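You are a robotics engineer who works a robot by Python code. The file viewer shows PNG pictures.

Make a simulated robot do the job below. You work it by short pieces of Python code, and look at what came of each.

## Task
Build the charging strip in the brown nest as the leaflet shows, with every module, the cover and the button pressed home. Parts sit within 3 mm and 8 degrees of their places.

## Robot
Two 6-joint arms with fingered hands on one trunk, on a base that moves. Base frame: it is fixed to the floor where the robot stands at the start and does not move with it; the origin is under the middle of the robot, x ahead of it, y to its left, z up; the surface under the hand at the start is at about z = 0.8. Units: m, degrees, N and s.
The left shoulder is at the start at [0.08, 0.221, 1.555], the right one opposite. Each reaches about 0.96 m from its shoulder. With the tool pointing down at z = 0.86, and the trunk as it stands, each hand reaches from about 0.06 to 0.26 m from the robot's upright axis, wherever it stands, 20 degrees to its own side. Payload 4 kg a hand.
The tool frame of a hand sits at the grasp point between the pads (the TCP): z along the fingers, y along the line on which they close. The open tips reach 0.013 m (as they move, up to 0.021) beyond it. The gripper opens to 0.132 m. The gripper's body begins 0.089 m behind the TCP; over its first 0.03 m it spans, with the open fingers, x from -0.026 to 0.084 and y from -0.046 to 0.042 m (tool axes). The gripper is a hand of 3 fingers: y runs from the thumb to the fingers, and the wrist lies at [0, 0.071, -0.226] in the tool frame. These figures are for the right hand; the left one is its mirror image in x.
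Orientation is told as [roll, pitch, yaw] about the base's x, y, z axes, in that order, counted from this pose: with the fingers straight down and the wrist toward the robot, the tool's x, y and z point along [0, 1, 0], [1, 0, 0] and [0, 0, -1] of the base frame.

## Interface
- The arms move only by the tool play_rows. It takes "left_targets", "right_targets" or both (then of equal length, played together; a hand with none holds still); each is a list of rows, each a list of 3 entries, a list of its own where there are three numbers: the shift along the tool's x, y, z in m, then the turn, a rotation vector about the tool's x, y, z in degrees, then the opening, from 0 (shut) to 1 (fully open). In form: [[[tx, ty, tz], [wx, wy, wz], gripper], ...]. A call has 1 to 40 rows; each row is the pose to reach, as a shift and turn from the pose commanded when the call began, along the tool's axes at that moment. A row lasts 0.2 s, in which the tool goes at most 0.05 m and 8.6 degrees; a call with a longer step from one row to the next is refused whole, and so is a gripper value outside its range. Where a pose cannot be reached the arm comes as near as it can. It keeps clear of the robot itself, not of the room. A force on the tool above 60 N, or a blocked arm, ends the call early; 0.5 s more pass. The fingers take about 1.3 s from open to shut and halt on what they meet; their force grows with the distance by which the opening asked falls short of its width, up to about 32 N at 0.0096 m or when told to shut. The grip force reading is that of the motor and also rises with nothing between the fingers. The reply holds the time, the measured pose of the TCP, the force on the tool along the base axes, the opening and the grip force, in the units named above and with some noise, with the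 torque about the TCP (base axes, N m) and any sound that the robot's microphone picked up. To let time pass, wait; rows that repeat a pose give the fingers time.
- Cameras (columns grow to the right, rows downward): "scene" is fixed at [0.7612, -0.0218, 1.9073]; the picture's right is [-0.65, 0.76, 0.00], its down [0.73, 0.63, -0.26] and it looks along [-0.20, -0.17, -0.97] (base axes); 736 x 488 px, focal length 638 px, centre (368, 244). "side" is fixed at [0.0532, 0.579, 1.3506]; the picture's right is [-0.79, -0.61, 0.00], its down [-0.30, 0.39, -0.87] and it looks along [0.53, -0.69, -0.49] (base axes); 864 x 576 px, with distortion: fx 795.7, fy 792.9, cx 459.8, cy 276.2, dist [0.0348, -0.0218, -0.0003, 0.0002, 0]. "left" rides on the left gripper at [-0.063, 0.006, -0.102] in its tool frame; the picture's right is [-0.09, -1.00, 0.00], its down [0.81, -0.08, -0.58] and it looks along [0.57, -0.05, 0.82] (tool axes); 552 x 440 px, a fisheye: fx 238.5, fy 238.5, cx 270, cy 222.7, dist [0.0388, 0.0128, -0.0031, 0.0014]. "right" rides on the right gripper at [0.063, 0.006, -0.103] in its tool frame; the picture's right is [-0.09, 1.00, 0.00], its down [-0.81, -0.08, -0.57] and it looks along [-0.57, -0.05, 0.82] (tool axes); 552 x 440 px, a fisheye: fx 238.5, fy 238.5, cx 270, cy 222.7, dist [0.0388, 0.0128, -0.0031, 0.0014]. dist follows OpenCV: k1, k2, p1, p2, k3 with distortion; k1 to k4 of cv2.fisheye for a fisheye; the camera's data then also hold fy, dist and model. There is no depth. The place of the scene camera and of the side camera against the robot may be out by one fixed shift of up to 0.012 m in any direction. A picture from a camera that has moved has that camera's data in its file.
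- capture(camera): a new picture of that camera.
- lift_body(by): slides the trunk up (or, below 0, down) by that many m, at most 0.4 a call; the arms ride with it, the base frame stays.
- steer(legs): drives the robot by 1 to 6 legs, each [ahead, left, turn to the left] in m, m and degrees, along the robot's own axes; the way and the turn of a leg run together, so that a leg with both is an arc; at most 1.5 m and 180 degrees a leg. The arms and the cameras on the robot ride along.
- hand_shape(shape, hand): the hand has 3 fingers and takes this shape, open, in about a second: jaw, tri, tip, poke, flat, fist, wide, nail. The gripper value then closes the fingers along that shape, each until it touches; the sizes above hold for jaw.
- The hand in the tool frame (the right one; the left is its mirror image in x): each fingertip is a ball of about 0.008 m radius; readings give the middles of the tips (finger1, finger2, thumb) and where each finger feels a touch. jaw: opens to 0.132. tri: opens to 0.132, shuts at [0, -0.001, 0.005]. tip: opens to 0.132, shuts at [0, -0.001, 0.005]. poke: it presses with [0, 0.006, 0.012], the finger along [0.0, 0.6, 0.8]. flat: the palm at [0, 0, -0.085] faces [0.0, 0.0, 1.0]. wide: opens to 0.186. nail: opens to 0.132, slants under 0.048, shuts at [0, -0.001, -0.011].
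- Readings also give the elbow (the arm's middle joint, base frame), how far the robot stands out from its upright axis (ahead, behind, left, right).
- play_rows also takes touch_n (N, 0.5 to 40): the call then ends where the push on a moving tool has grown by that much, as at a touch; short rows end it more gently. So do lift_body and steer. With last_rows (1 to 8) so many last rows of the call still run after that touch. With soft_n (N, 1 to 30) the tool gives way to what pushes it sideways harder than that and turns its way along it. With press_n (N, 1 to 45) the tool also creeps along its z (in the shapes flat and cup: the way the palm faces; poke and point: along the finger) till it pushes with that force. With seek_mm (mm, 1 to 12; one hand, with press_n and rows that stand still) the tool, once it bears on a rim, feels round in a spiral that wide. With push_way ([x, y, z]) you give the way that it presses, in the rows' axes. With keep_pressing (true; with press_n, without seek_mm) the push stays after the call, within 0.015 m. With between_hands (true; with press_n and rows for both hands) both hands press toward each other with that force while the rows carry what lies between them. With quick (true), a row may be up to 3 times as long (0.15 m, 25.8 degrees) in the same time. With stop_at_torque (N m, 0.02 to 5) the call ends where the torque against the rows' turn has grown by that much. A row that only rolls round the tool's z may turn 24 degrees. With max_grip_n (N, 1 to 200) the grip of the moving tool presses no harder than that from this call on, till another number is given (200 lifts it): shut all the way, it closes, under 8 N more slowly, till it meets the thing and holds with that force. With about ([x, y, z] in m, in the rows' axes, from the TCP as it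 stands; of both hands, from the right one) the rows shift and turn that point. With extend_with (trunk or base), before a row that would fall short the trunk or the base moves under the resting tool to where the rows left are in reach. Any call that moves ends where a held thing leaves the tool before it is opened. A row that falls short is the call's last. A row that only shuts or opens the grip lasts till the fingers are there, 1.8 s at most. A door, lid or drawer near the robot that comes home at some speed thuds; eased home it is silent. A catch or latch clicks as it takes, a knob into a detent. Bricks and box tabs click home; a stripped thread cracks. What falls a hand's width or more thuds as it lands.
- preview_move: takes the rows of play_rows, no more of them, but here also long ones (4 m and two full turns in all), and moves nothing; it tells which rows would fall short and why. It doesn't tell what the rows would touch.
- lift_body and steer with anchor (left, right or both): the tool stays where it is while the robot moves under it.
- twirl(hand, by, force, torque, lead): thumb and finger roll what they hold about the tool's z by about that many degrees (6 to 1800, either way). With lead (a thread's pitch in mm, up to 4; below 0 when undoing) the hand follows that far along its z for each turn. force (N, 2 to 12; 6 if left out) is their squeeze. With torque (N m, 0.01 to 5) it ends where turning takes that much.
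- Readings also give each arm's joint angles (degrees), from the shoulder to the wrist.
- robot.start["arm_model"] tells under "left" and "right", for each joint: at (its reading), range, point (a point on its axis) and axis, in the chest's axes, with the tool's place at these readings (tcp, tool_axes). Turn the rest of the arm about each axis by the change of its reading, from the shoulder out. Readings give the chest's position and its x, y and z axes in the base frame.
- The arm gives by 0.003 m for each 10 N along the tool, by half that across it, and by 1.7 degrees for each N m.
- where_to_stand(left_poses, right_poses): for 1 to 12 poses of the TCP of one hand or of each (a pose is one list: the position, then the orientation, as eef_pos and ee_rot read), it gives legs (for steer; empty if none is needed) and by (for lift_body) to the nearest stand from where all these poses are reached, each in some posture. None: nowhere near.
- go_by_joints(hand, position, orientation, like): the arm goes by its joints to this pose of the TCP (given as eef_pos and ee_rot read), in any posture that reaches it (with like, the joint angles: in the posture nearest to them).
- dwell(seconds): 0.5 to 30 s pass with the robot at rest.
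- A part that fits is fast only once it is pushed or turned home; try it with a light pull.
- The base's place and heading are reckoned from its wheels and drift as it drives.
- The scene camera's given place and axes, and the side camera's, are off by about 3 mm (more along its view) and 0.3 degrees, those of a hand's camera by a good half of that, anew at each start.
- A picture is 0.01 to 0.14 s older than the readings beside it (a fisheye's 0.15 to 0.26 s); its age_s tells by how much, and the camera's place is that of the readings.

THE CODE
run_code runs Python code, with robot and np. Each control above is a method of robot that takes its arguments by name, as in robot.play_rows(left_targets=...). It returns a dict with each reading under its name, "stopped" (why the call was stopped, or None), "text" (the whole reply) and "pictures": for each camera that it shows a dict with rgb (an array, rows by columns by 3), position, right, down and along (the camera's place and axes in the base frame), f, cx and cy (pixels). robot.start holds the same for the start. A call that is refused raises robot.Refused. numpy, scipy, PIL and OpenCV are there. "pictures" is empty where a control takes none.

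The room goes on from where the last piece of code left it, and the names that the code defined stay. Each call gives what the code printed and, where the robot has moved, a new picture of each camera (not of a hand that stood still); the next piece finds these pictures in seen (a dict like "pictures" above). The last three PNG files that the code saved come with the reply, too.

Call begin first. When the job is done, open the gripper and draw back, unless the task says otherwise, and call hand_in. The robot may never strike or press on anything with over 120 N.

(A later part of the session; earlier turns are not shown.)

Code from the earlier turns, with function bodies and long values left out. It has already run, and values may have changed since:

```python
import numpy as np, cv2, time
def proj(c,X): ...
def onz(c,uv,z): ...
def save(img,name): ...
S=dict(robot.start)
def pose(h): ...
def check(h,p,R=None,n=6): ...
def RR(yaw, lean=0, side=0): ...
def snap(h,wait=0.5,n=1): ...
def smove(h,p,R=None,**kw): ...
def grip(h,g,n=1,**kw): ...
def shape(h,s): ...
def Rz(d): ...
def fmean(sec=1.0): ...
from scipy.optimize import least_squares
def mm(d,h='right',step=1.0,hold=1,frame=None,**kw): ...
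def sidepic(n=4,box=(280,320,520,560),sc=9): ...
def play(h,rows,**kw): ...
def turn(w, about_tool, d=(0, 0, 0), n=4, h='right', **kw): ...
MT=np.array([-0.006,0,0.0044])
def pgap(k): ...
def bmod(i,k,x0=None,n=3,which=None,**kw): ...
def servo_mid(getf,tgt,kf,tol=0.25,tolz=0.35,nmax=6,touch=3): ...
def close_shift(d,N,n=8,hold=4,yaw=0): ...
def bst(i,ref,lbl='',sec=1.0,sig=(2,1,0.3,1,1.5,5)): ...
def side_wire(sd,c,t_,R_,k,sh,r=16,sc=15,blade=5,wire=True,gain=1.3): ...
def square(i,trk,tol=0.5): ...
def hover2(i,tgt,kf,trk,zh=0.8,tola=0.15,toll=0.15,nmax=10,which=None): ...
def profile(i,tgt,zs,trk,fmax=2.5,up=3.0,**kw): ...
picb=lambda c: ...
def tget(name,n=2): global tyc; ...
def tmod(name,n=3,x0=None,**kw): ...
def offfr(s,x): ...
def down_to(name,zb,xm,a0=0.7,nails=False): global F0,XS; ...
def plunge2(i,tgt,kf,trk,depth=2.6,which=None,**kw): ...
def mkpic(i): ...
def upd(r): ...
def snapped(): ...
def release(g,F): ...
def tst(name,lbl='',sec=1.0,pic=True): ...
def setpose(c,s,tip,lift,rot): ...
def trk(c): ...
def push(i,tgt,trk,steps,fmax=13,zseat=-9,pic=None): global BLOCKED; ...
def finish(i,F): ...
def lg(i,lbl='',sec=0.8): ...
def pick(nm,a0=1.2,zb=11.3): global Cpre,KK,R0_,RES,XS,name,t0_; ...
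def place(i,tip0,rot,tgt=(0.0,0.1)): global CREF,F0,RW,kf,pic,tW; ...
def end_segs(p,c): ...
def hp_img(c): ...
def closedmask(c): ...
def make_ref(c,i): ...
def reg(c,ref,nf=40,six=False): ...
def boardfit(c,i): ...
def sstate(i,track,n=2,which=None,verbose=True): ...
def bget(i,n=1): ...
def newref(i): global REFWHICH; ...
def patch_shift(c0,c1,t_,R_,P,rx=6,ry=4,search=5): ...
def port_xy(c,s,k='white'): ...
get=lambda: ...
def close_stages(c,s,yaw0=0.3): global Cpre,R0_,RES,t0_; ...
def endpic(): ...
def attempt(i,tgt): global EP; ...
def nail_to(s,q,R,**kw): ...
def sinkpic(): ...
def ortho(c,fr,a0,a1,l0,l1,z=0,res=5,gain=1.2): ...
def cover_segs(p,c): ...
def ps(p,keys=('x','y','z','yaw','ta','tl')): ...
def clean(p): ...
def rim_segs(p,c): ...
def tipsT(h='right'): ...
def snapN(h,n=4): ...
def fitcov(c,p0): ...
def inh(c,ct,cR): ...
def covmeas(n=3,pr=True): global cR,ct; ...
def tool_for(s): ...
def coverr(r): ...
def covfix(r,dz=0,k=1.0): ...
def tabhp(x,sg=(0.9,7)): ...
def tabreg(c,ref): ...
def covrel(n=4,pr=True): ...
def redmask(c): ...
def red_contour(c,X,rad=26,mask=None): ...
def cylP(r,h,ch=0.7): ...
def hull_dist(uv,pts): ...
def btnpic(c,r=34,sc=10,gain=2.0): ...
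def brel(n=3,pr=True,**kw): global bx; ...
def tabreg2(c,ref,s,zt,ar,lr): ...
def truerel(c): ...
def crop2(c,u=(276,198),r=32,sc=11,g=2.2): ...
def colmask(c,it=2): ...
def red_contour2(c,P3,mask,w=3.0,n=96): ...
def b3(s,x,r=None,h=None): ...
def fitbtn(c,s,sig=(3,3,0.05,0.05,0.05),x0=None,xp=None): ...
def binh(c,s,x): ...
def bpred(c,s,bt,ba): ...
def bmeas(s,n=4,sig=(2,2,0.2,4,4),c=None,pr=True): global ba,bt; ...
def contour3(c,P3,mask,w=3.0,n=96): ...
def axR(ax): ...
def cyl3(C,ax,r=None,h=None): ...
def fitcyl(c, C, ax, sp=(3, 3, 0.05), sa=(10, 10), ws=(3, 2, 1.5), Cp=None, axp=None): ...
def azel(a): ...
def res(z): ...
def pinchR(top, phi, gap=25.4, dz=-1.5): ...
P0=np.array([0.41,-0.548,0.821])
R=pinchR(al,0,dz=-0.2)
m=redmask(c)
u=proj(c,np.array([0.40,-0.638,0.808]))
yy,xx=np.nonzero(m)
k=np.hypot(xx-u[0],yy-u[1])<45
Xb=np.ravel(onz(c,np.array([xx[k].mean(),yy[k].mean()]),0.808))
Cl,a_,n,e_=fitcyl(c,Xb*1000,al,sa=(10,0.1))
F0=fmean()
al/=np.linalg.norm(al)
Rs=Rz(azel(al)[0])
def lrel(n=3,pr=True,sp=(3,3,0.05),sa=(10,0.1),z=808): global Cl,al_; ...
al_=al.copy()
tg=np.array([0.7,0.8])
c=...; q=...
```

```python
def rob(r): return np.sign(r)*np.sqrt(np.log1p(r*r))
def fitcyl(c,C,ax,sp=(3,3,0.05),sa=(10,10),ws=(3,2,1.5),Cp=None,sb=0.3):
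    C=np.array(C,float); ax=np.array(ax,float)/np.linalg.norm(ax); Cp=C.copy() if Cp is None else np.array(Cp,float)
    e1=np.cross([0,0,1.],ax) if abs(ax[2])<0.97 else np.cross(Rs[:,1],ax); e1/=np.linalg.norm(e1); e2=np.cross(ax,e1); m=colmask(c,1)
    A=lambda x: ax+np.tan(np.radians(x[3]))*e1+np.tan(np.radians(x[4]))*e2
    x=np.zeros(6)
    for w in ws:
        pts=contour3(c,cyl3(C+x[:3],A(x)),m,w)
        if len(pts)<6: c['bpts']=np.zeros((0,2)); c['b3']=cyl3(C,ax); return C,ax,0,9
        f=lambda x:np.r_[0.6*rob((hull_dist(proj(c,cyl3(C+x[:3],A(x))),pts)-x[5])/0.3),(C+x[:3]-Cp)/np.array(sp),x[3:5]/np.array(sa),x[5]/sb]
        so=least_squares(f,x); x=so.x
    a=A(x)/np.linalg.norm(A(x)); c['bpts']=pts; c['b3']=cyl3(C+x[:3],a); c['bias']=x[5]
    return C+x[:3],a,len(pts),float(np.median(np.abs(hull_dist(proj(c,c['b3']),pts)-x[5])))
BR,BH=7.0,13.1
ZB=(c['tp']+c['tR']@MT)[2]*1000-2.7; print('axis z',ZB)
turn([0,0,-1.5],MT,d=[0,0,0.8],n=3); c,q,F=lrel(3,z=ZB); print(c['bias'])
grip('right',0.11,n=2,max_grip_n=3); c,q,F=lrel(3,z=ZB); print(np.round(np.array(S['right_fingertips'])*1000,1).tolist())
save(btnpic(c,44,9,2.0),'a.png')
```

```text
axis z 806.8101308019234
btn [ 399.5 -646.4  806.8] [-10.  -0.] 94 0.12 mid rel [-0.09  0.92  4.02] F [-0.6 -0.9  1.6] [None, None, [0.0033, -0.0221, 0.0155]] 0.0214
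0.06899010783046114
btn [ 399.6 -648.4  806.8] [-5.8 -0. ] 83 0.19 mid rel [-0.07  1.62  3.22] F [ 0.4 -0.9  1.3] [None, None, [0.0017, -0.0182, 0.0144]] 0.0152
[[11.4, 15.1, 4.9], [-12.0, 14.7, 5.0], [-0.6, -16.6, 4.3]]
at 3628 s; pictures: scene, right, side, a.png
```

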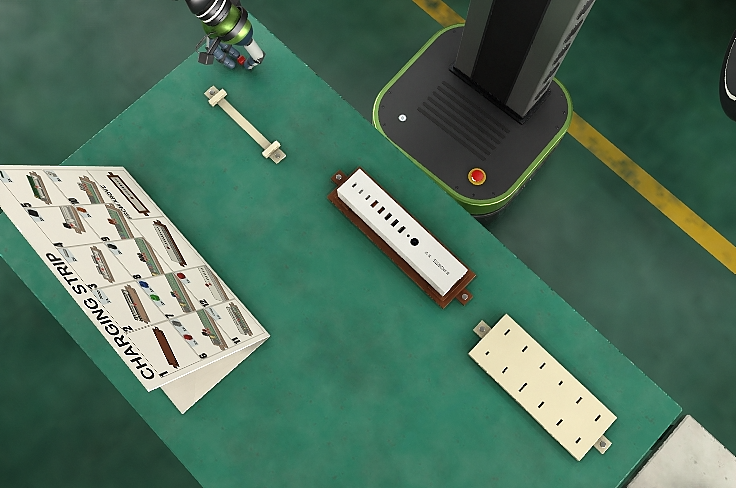

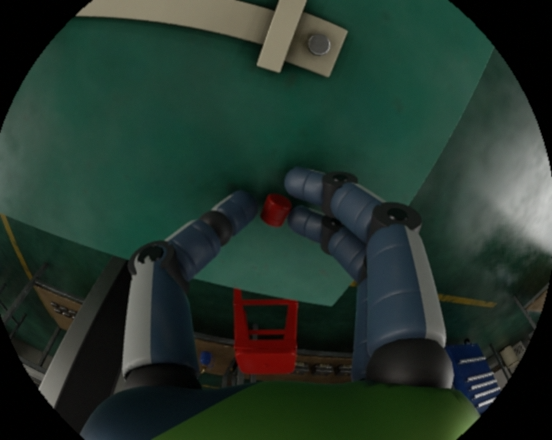

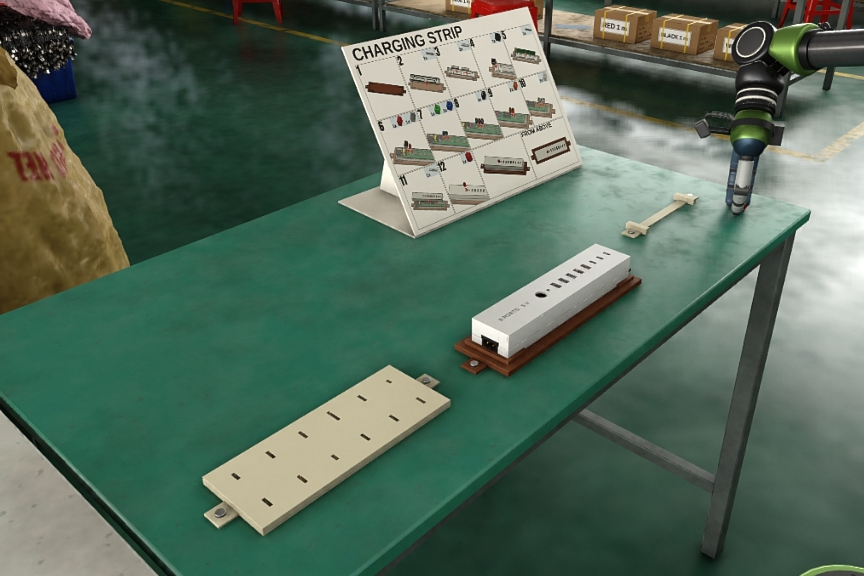

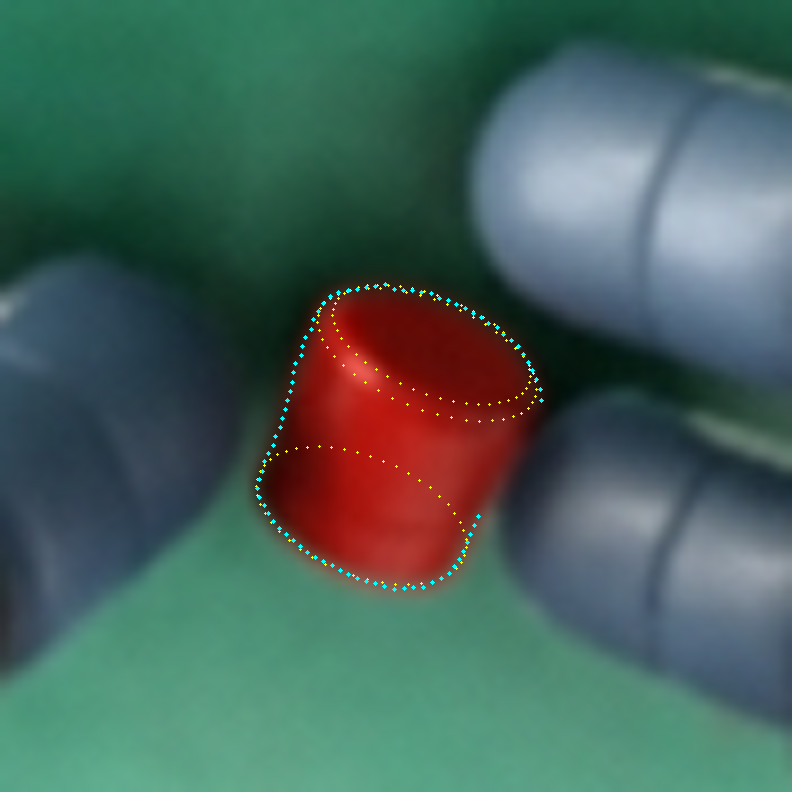

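```python
mm([0.5,-0.6,0.55],step=0.3); c,q,F=lrel(3,z=ZB)
grip('right',0.0,n=4,max_grip_n=3.5); c1,q,F=lrel(3,z=ZB); print(S['right_grasp_force'],np.round(np.array(S['right_fingertips'])*1000,1).tolist())
save(np.hstack([btnpic(c,36,9,2.2),btnpic(c1,36,9,2.2)]),'a.png')
```

```text
btn [ 400.3 -647.1  806.8] [-7.6 -0. ] 83 0.14 mid rel [0.06 1.59 3.82] F [ 0.3 -0.1  0.1] None 0.0148
btn [ 400.9 -648.9  806.8] [-14.4  -0. ] 26 0.09 mid rel [-1.24  1.82  2.92] F [-0.5 -0.   0.4] [None, [-0.0097, 0.008, 0.0073], [-0.0035, -0.0039, 0.0069]] 0.0036
3.4 [[11.7, 5.0, 3.7], [-11.3, 13.4, 5.9], [-0.3, -10.4, 3.8]]
at 3633 s; pictures: scene, right, side, a.png
```

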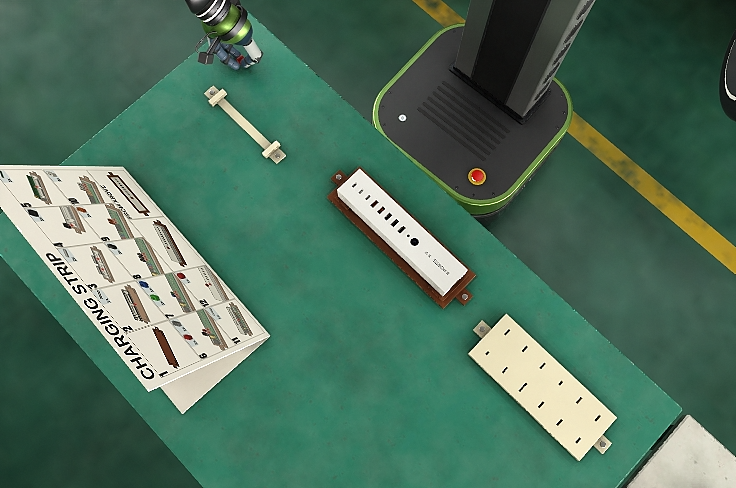

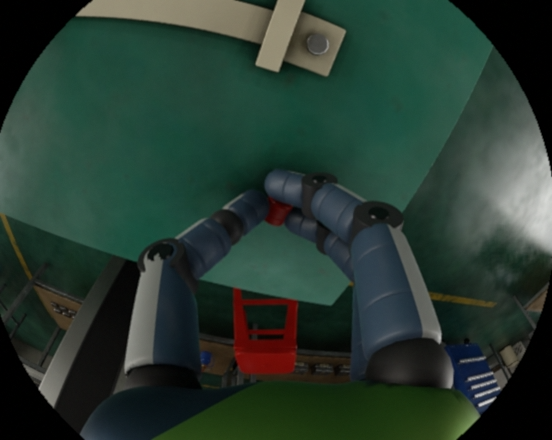

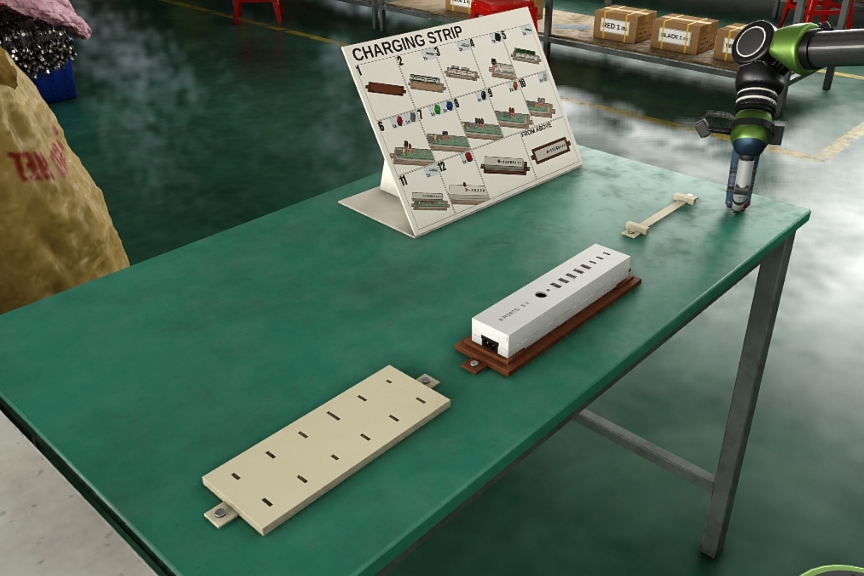

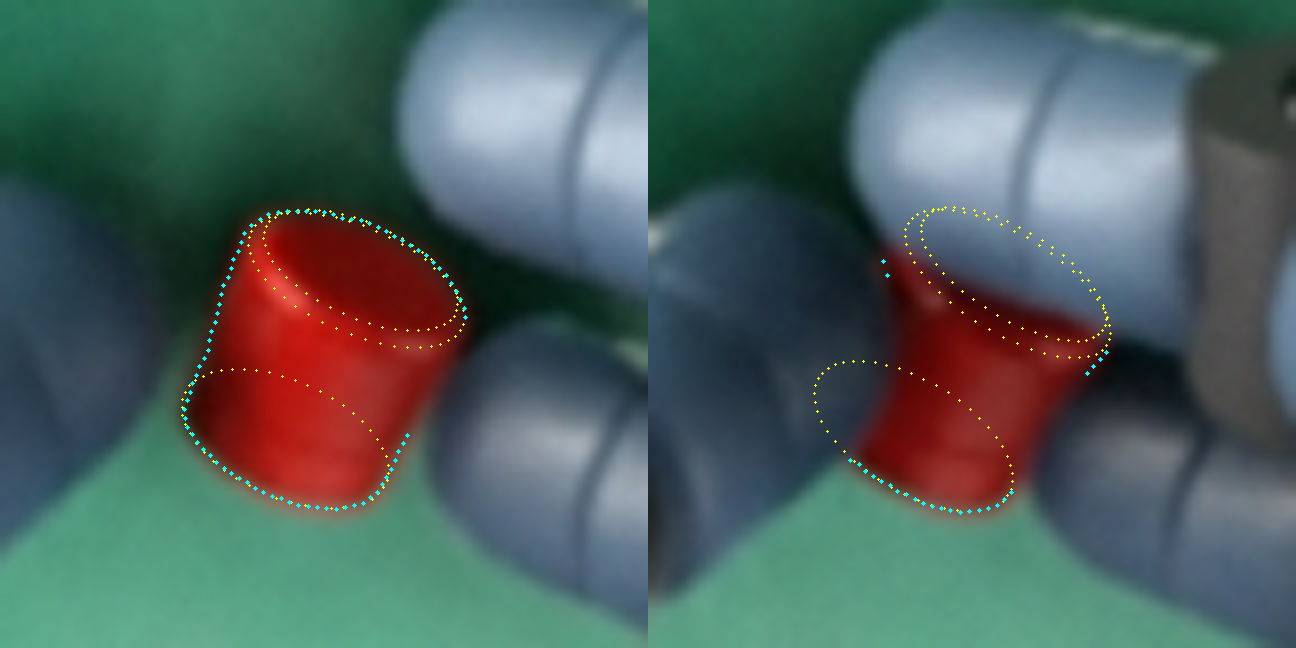

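```python
def held(tag=''):
    t=S.get('right_touch'); ok=bool(t) and t[1] is not None and t[2] is not None
    print(tag,'held' if ok else 'NOT HELD',None if not t else [None if x is None else np.round(np.array(x)*1000,1).tolist() for x in t],S['right_opening'],S['right_grasp_force'],np.round(np.array(S['right_fingertips'])[1:]*1000,1).tolist()); return ok
Rs=Rz(-10); PC=np.array([-0.0064,0.002,0.005]); ims=[crop2(c1,(276,210))]
grip('right',0.0,n=2,max_grip_n=5.5)
if held('firm'):
    mm([0,0,4.5],step=0.9); ims.append(crop2(snap('right',0.5,2),(276,210)))
    if held('lifted'):
        turn([0,-32,0],PC,n=8); ims.append(crop2(snap('right',0.5,2),(276,210))); held('32 deg')
print(np.round(Rs.T@(np.array(S['right_force'])-F0),1),np.round((pose('right')[0]+pose('right')[1]@PC)*1000,1))
save(cv2.resize(np.hstack(ims),None,fx=0.75,fy=0.75),'a.png')
```

```text
firm held [None, [-9.1, 9.5, 7.2], [-2.8, -2.5, 5.9]] 0.0036 5.4 [[-12.4, 15.2, 5.8], [0.1, -9.5, 4.2]]
lifted NOT HELD None 0.0037 5.6 [[-12.4, 15.2, 5.8], [-0.1, -8.8, 3.4]]
[ 0.1 -0.8  0. ] [ 401.1 -649.6  814.6]
at 3635 s; pictures: scene, right, side, a.png
```

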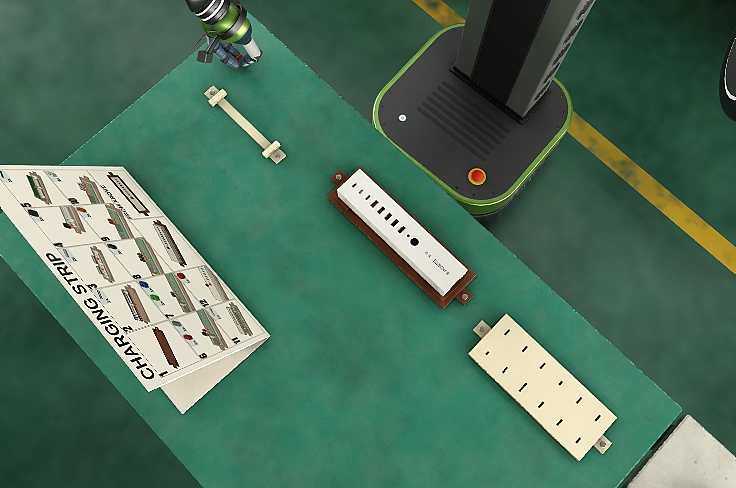

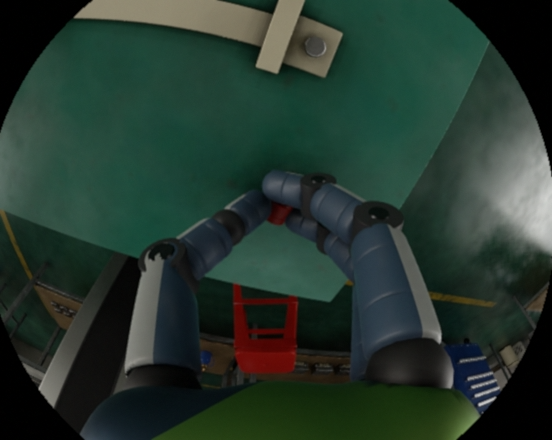

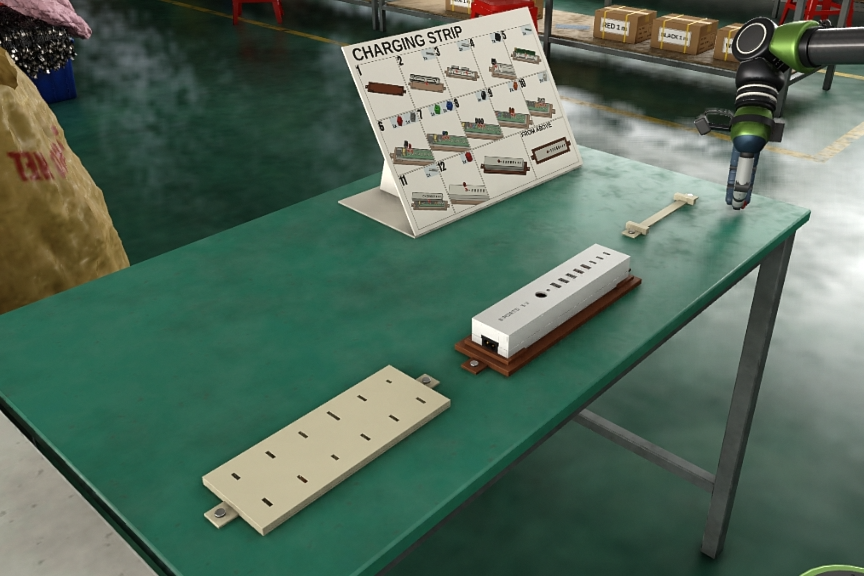

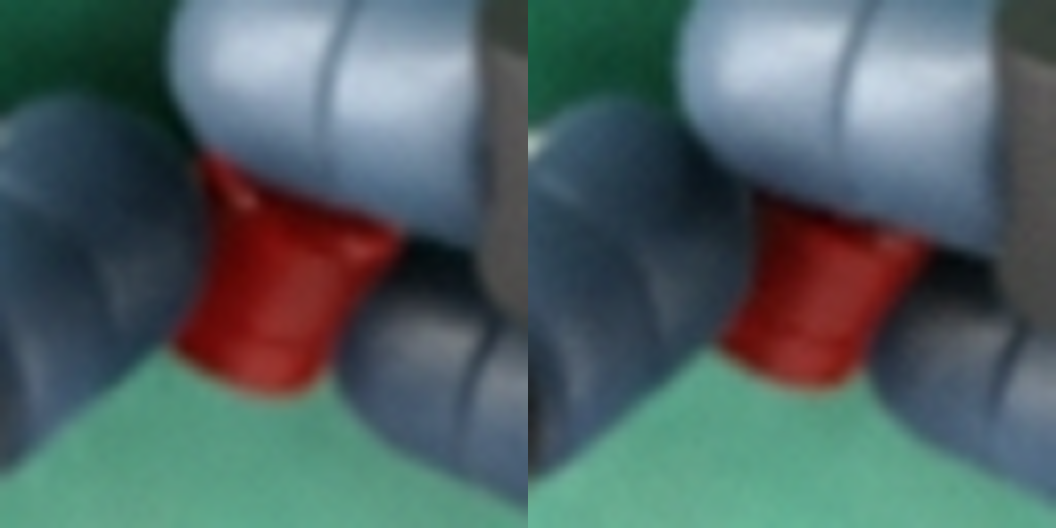

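```python
def held(tag=''):
    T_=np.array(S['right_fingertips'])*1000; d=np.linalg.norm(T_[1]-T_[2]); t=S.get('right_touch'); ok=d>24.5
    print(tag,'held' if ok else 'NOT HELD','gap %.1f'%d,None if not t else [None if x is None else np.round(np.array(x)*1000,1).tolist() for x in t],S['right_grasp_force'],np.round(T_[1:],1).tolist()); return ok
PC=np.array([-0.0064,0.003,0.005]); ims=ims[-1:]
r_=turn([0,-32,0],PC,n=8); held('32 deg'); ims.append(crop2(snap('right',0.5,2),(276,210)))
print(np.round(Rs.T@(np.array(S['right_force'])-F0),1),np.round((pose('right')[0]+pose('right')[1]@PC)*1000,1))
save(cv2.resize(np.hstack(ims),None,fx=0.75,fy=0.75),'a.png')
```

```text
32 deg held gap 25.1 [None, [-9.9, 9.4, 8.1], [-2.8, -4.1, 7.7]] 5.6 [[-12.0, 12.5, 7.0], [0.2, -9.3, 4.1]]
[-0.4 -0.4  0.7] [ 401.5 -649.3  814.6]
at 3638 s; pictures: scene, right, side, a.png
```

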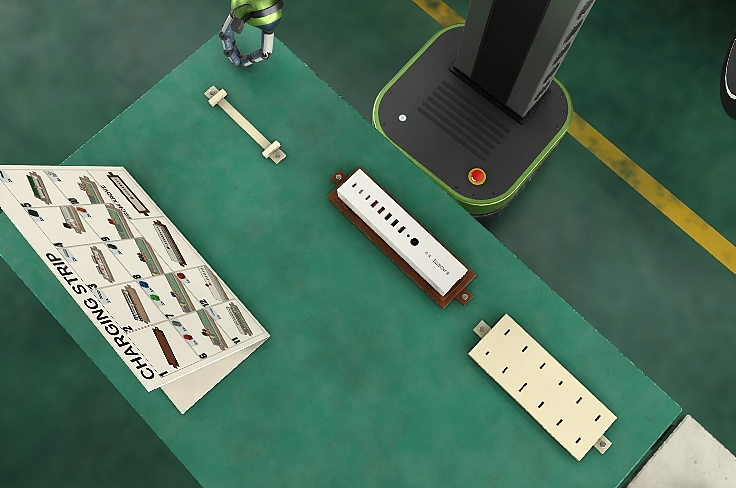

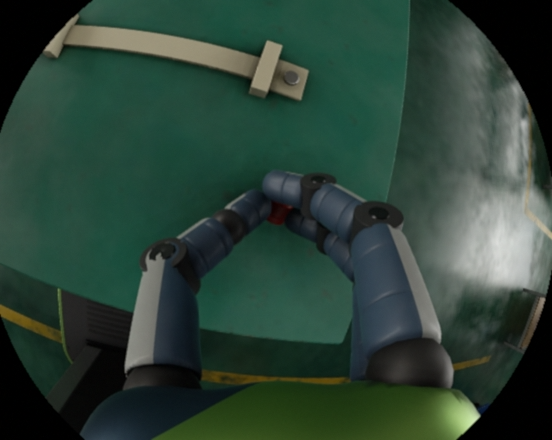

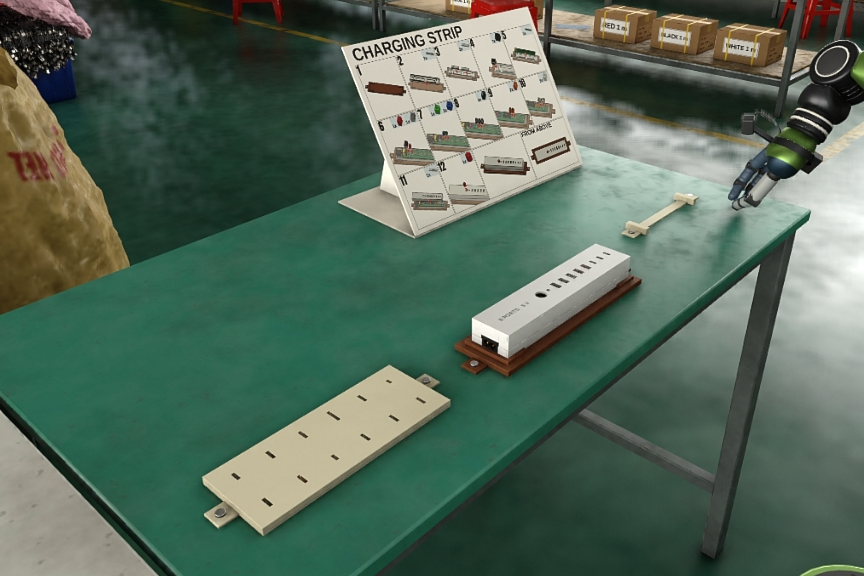

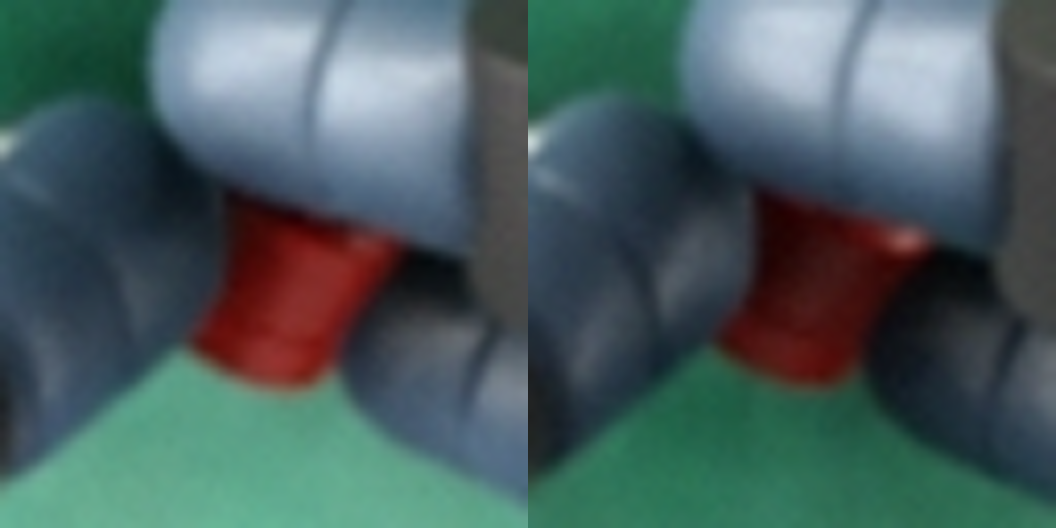

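```python
r_=turn([0,-33,0],PC,d=[0,0,-0.5],n=9); ok=held('65 deg'); F0b=fmean(0.5); print(np.round(F0b-F0,1))
ims=ims[-1:]+[crop2(snap('right',0,2),(276,210))]
if ok:
    for i in range(9):
        mm([0,0,-0.8],step=0.4); F=np.array(S['right_force'])-F0b; ok=held('z %.1f F %s'%((pose('right')[0]+pose('right')[1]@PC)[2]*1000,np.round(F,1)))
        if F[2]>0.6:
            F=fmean(0.5)-F0b; print('   mean',np.round(F,1))
        if not ok or F[2]>0.6: break
    ims.append(crop2(snap('right',0,2),(276,210)))
save(cv2.resize(np.hstack(ims),None,fx=0.75,fy=0.75),'a.png'); save(sidepic(3,(160,240,700,810),10),'b.png')
```

```text
65 deg held gap 25.1 [None, [-9.0, 7.4, 8.4], [-3.4, -4.2, 6.8]] 5.2 [[-12.0, 12.5, 7.0], [0.2, -9.3, 4.1]]
[-0.   0.2 -0.2]
z 814.5 F [-0.6 -0.9  0.9] held gap 25.1 [None, [-8.5, 7.6, 7.9], [-3.7, -3.9, 7.0]] 5.1 [[-12.0, 12.5, 7.0], [0.2, -9.3, 4.1]]
   mean [ 0.  -0.4  0.1]
z 813.2 F [-0.8 -0.8  0.8] held gap 25.1 [None, [-8.7, 7.9, 8.2], [-2.8, -3.8, 6.9]] 5.4 [[-12.0, 12.5, 7.0], [0.2, -9.3, 4.1]]
   mean [ 0.1 -0.1 -0. ]
z 812.9 F [-0.  -1.1 -0.6] held gap 25.1 [None, [-9.5, 8.2, 7.6], [-3.9, -4.3, 6.6]] 5.3 [[-12.0, 12.5, 7.0], [0.2, -9.3, 4.1]]
z 812.8 F [ 0.6  0.2 -0.2] held gap 25.1 [None, [-8.7, 8.3, 8.0], [-2.3, -3.4, 6.5]] 5.9 [[-12.0, 12.5, 7.0], [0.2, -9.3, 4.1]]
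z 809.9 F [-0.2  0.3 -0. ] held gap 25.1 [None, [-9.3, 8.3, 8.3], [-2.5, -3.8, 6.9]] 5.4 [[-12.0, 12.5, 7.0], [0.2, -9.3, 4.1]]
z 809.7 F [ 0.4 -0.8  0.7] held gap 25.1 [None, [-8.5, 8.1, 8.5], [-3.1, -3.2, 7.0]] 5.6 [[-12.0, 12.5, 7.0], [0.2, -9.3, 4.1]]
   mean [ 0.2  0.1 -0.1]
z 810.6 F [ 0.2 -0.4  0.7] held gap 25.1 [None, [-9.3, 8.0, 7.9], [-2.4, -3.6, 6.8]] 5.8 [[-12.0, 12.5, 7.0], [0.2, -9.3, 4.1]]
   mean [-0.  -0.3 -0.2]
z 809.2 F [-0.2  0.8 -0.3] held gap 25.1 [None, [-8.1, 7.1, 7.3], [-2.5, -3.8, 7.2]] 5.2 [[-12.0, 12.5, 7.0], [0.2, -9.3, 4.1]]
z 808.1 F [-1.4 -0.7  2.9] held gap 25.1 [None, [-8.6, 8.7, 7.8], [-4.1, -5.9, 7.7]] 5.4 [[-12.0, 12.5, 7.0], [0.2, -9.3, 4.1]]
   mean [-0.8 -0.2  2.4]
at 3650 s; pictures: scene, right, side, a.png, b.png
```

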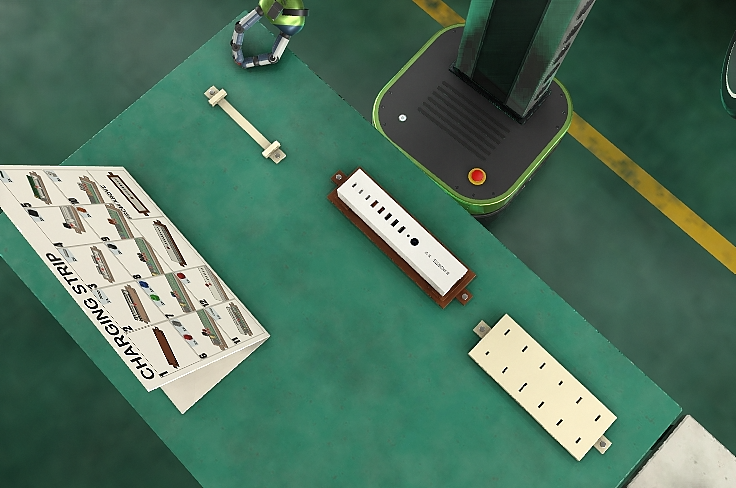

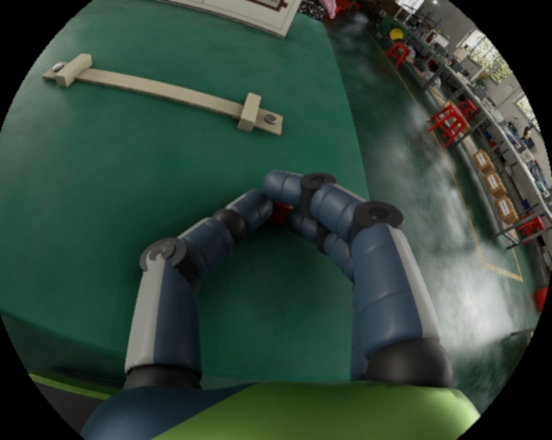

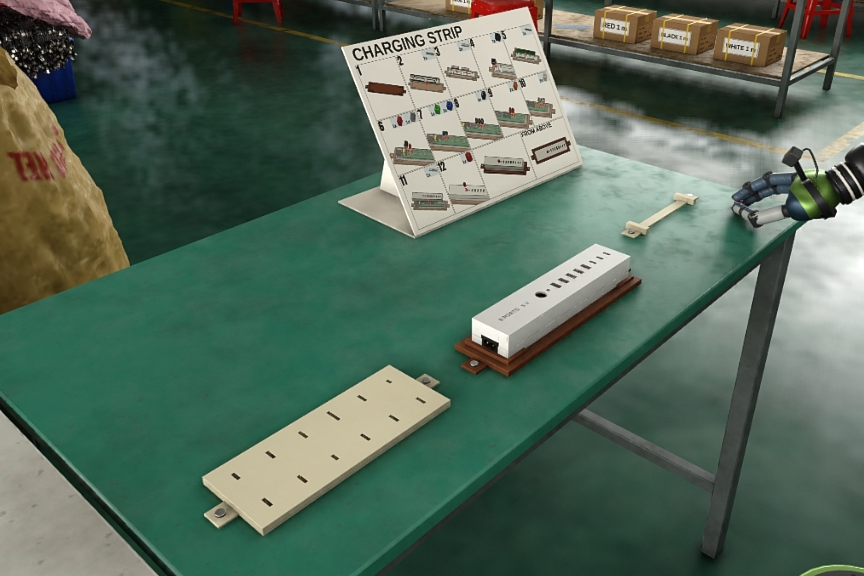

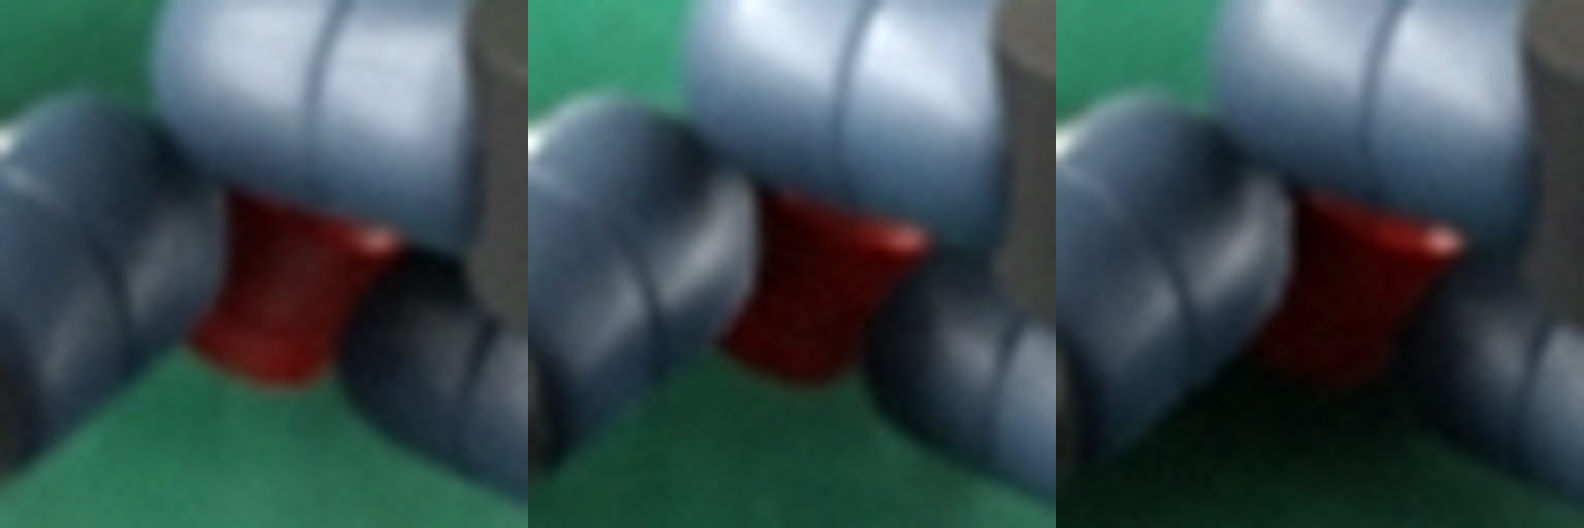

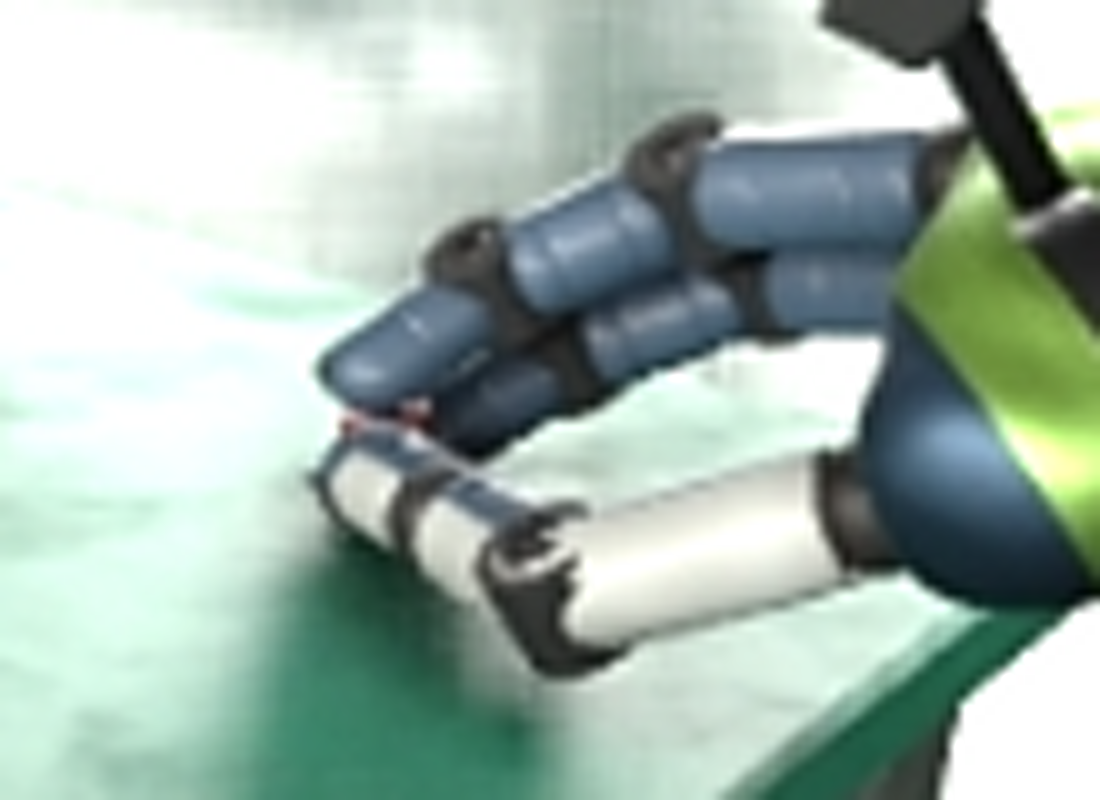

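```python
mm([0,0,0.4],step=0.2); print(np.round(fmean(0.5)-F0b,1)); held()
play('right',[[[0,0,0],[0,0,0],g] for g in (0.10,0.13,0.16,0.20,0.25,0.25)]); c=snap('right',0.8,4); print(S['right_opening'],S.get('right_touch'),np.round(fmean(0.5)-F0b,1))
save(crop2(c,(276,210),50,9,2.6),'a.png'); save(sidepic(3,(160,240,700,810),10),'b.png')
```

```text
[-0.4 -0.3  2.6]
 held gap 25.1 [None, [-8.4, 9.5, 7.6], [-4.1, -6.5, 7.1]] 5.4 [[-12.0, 12.5, 7.0], [0.2, -9.3, 4.1]]
0.0334 None [-3.1 -7.1 18.9]
at 3655 s; pictures: scene, right, side, a.png, b.png
```

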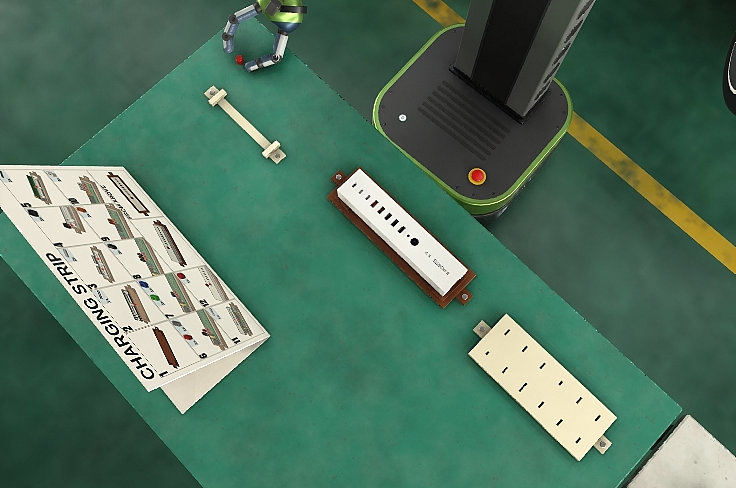

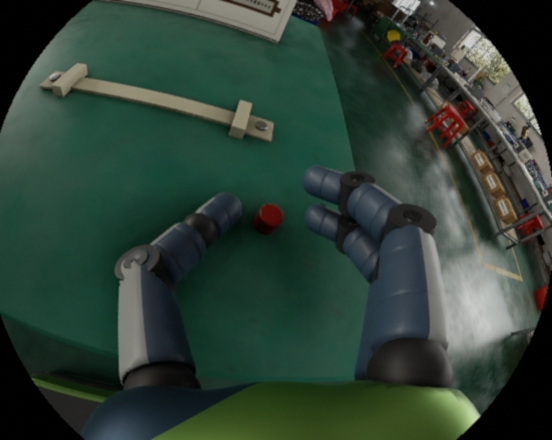

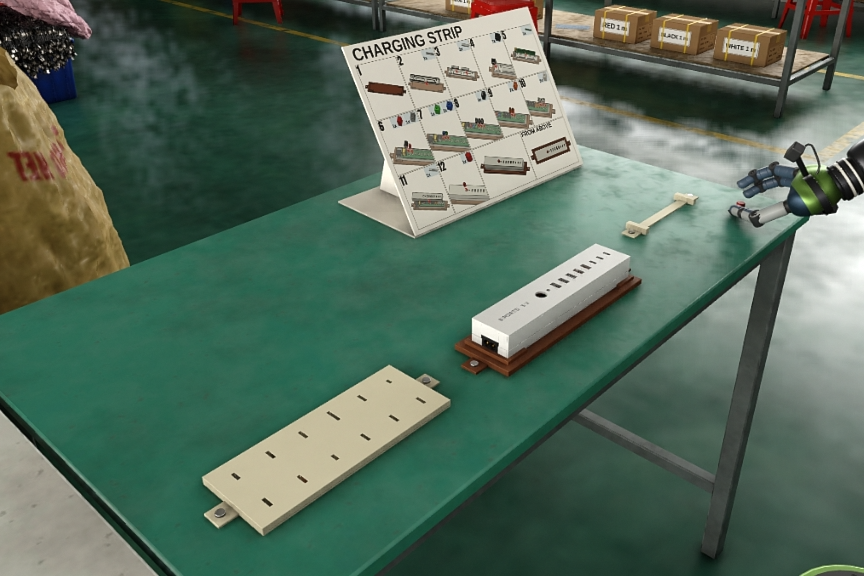

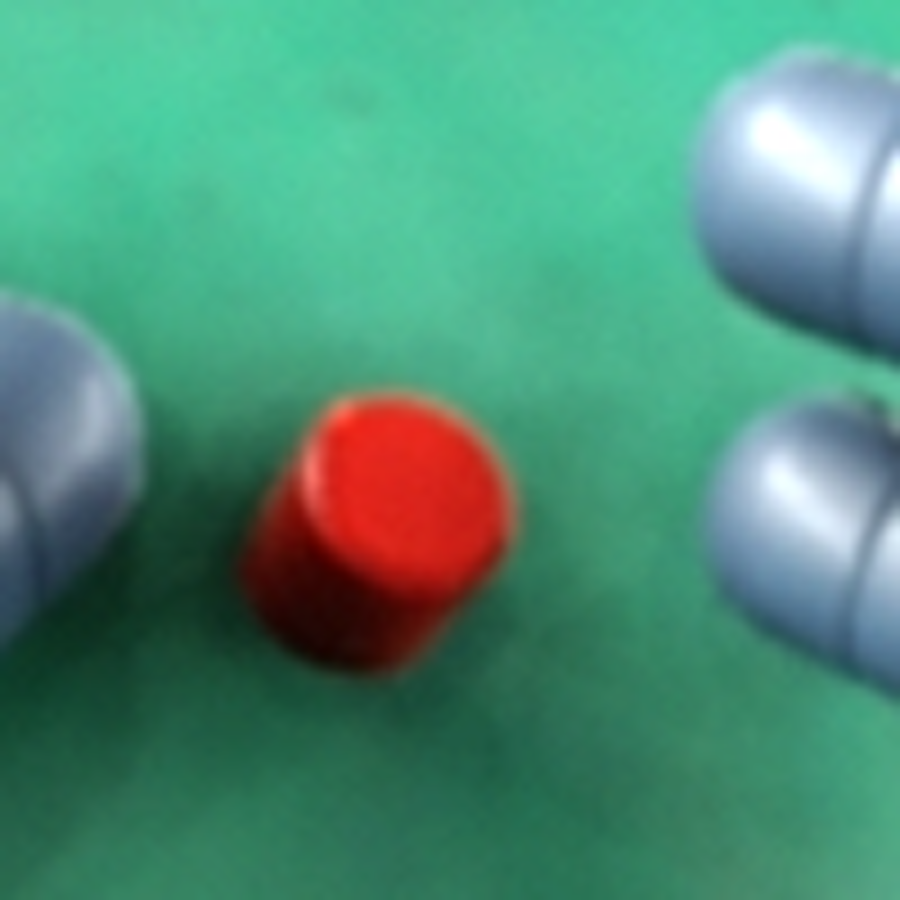

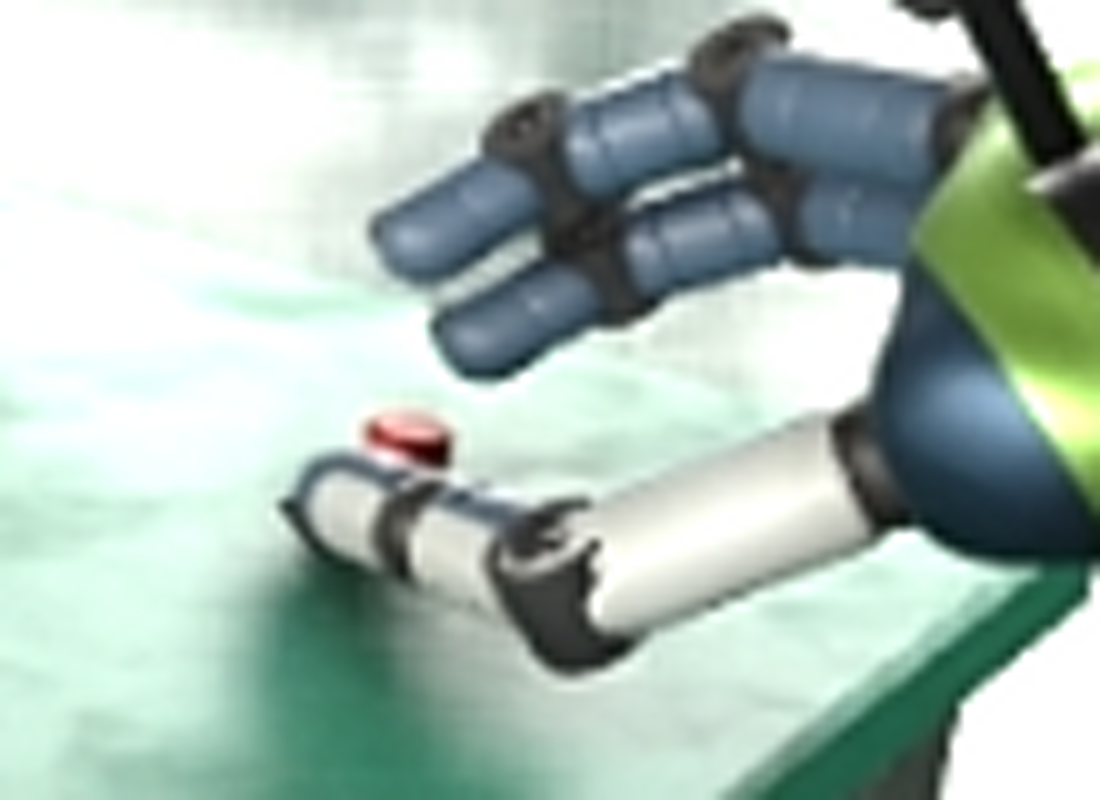

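```python
mm([0,0,14],step=1.2); print(np.round(fmean(0.5)-F0b,1)); mm([0,0,36],step=5)
turn([0,65,0],PC,n=12)
c=snap('right',0.6,4); m=redmask(c); u=proj(c,np.array([0.40,-0.648,0.808])); yy,xx=np.nonzero(m); k=np.hypot(xx-u[0],yy-u[1])<40
print(k.sum(),np.round(S['right_joint angles']),S['right_opening'])
if k.sum()>50:
    Xb=np.ravel(onz(c,np.array([xx[k].mean(),yy[k].mean()]),0.807)); Cb,ab,n,e_=fitcyl(c,Xb*1000,[0,0,1.],sa=(5,5)); print(np.round(Cb,1),np.round(ab,3),n,round(e_,2)); save(btnpic(c,30,12,1.8),'a.png')
for yaw in (215,230,245,260): print(yaw,check('right',np.array([0.398,-0.648,0.815]),RR(yaw)))
```

```text
[-0.2 -0.3 -0.3]
385 [  17.   12.    0.   74.   33. -110.   58.] 0.0331
[ 401.2 -650.3  807. ] [ 0.096 -0.001  0.995] 96 0.18
215 (array([ 18.7,  -1. ,   0. ,  81.5,  37.3, -60.9, 111.7]), 9.389356678640256e-12)
230 (array([ 20. ,   1.6,   0. ,  78.6,  40.3, -70.8,  97.8]), 1.486778099287113e-11)
245 (array([ 20.5,   4.5,   0. ,  75.1,  40.7, -80.3,  85.5]), 1.06952316897873e-12)
260 (array([ 20.3,   7.6,   0. ,  71.3,  39. , -89.1,  73.8]), 4.083605358738257e-13)
at 3665 s; pictures: scene, right, side, a.png
```

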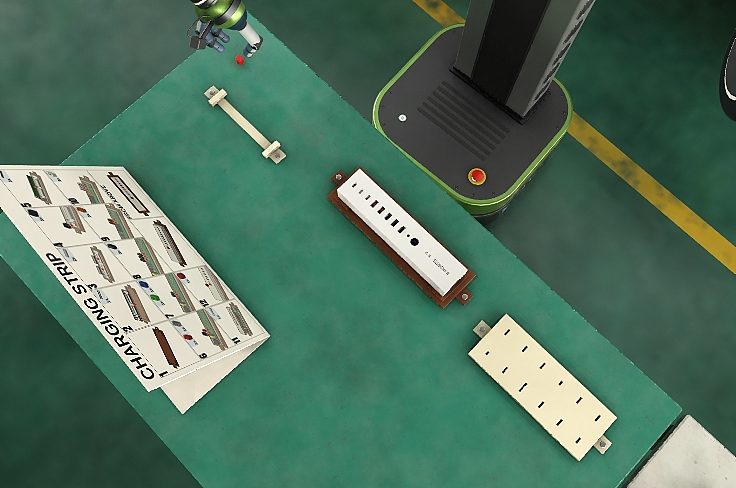

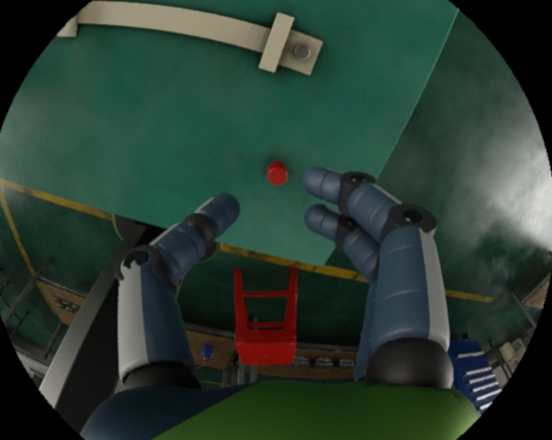

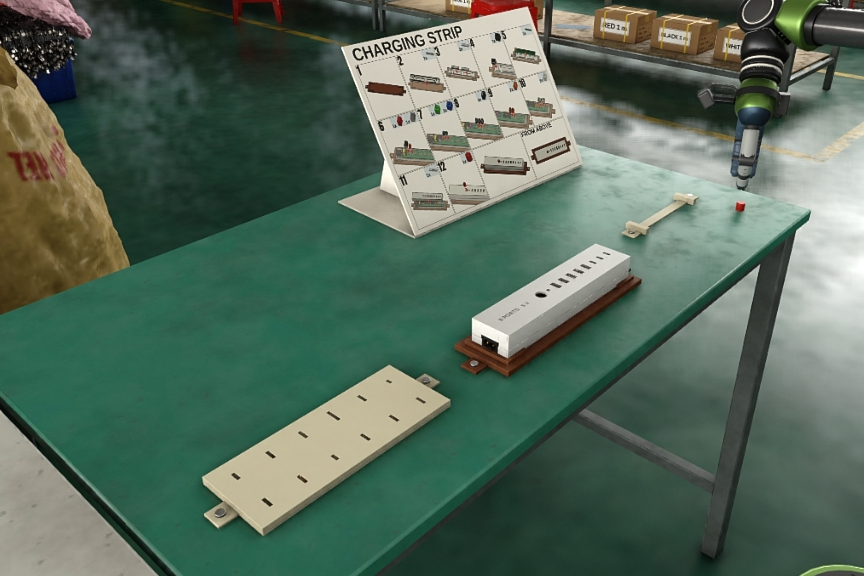

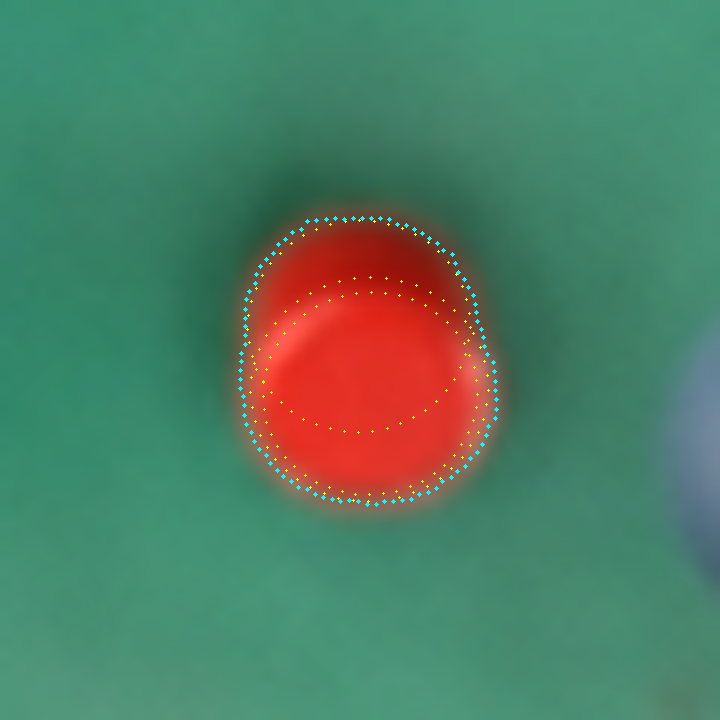

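```python
smove('right',np.array([0.40,-0.66,0.90]),RR(230),step=0.025)
smove('right',np.array([0.37,-0.72,1.04]),RR(200),step=0.03)
r_=upd(robot.steer(legs=[[0.075,0.39,0]])); print(r_['stopped'],S['chest position'],np.round(pose('right')[0],4))
r_=upd(robot.lift_body(by=-0.12)); print(r_['stopped'],S['chest position'],np.round(pose('right')[0],4),np.round(S['right_joint angles']))
smove('right',np.array([0.405,-0.60,0.91]),RR(185),step=0.03)
smove('right',np.array([0.405,-0.635,0.86]),RR(185),step=0.02)
c=snap('right',0.6,4); m=redmask(c); u=proj(c,np.array([0.405,-0.638,0.808])); yy,xx=np.nonzero(m); k=np.hypot(xx-u[0],yy-u[1])<45; print(k.sum())
if k.sum()>50:
    Xb=np.ravel(onz(c,np.array([xx[k].mean(),yy[k].mean()]),0.8075)); Cb,ab,n,e_=fitcyl(c,Xb*1000,[0,0,1.],sa=(0.1,0.1)); print(np.round(Cb,1),n,round(e_,2),c['bias']); save(btnpic(c,30,12,1.8),'a.png')
```

```text
None [0.0198, 0.0578, 1.5108] [ 0.4586 -0.3255  1.0397]
None [0.0195, 0.0562, 1.3905] [ 0.4583 -0.3276  0.9203] [ 29.  -0.   0. 119.  30. -91. 137.]
411
[ 403.5 -644.3  807.5] 96 0.16 0.20358712794596423
at 3682 s; pictures: scene, right, left, side, a.png
```

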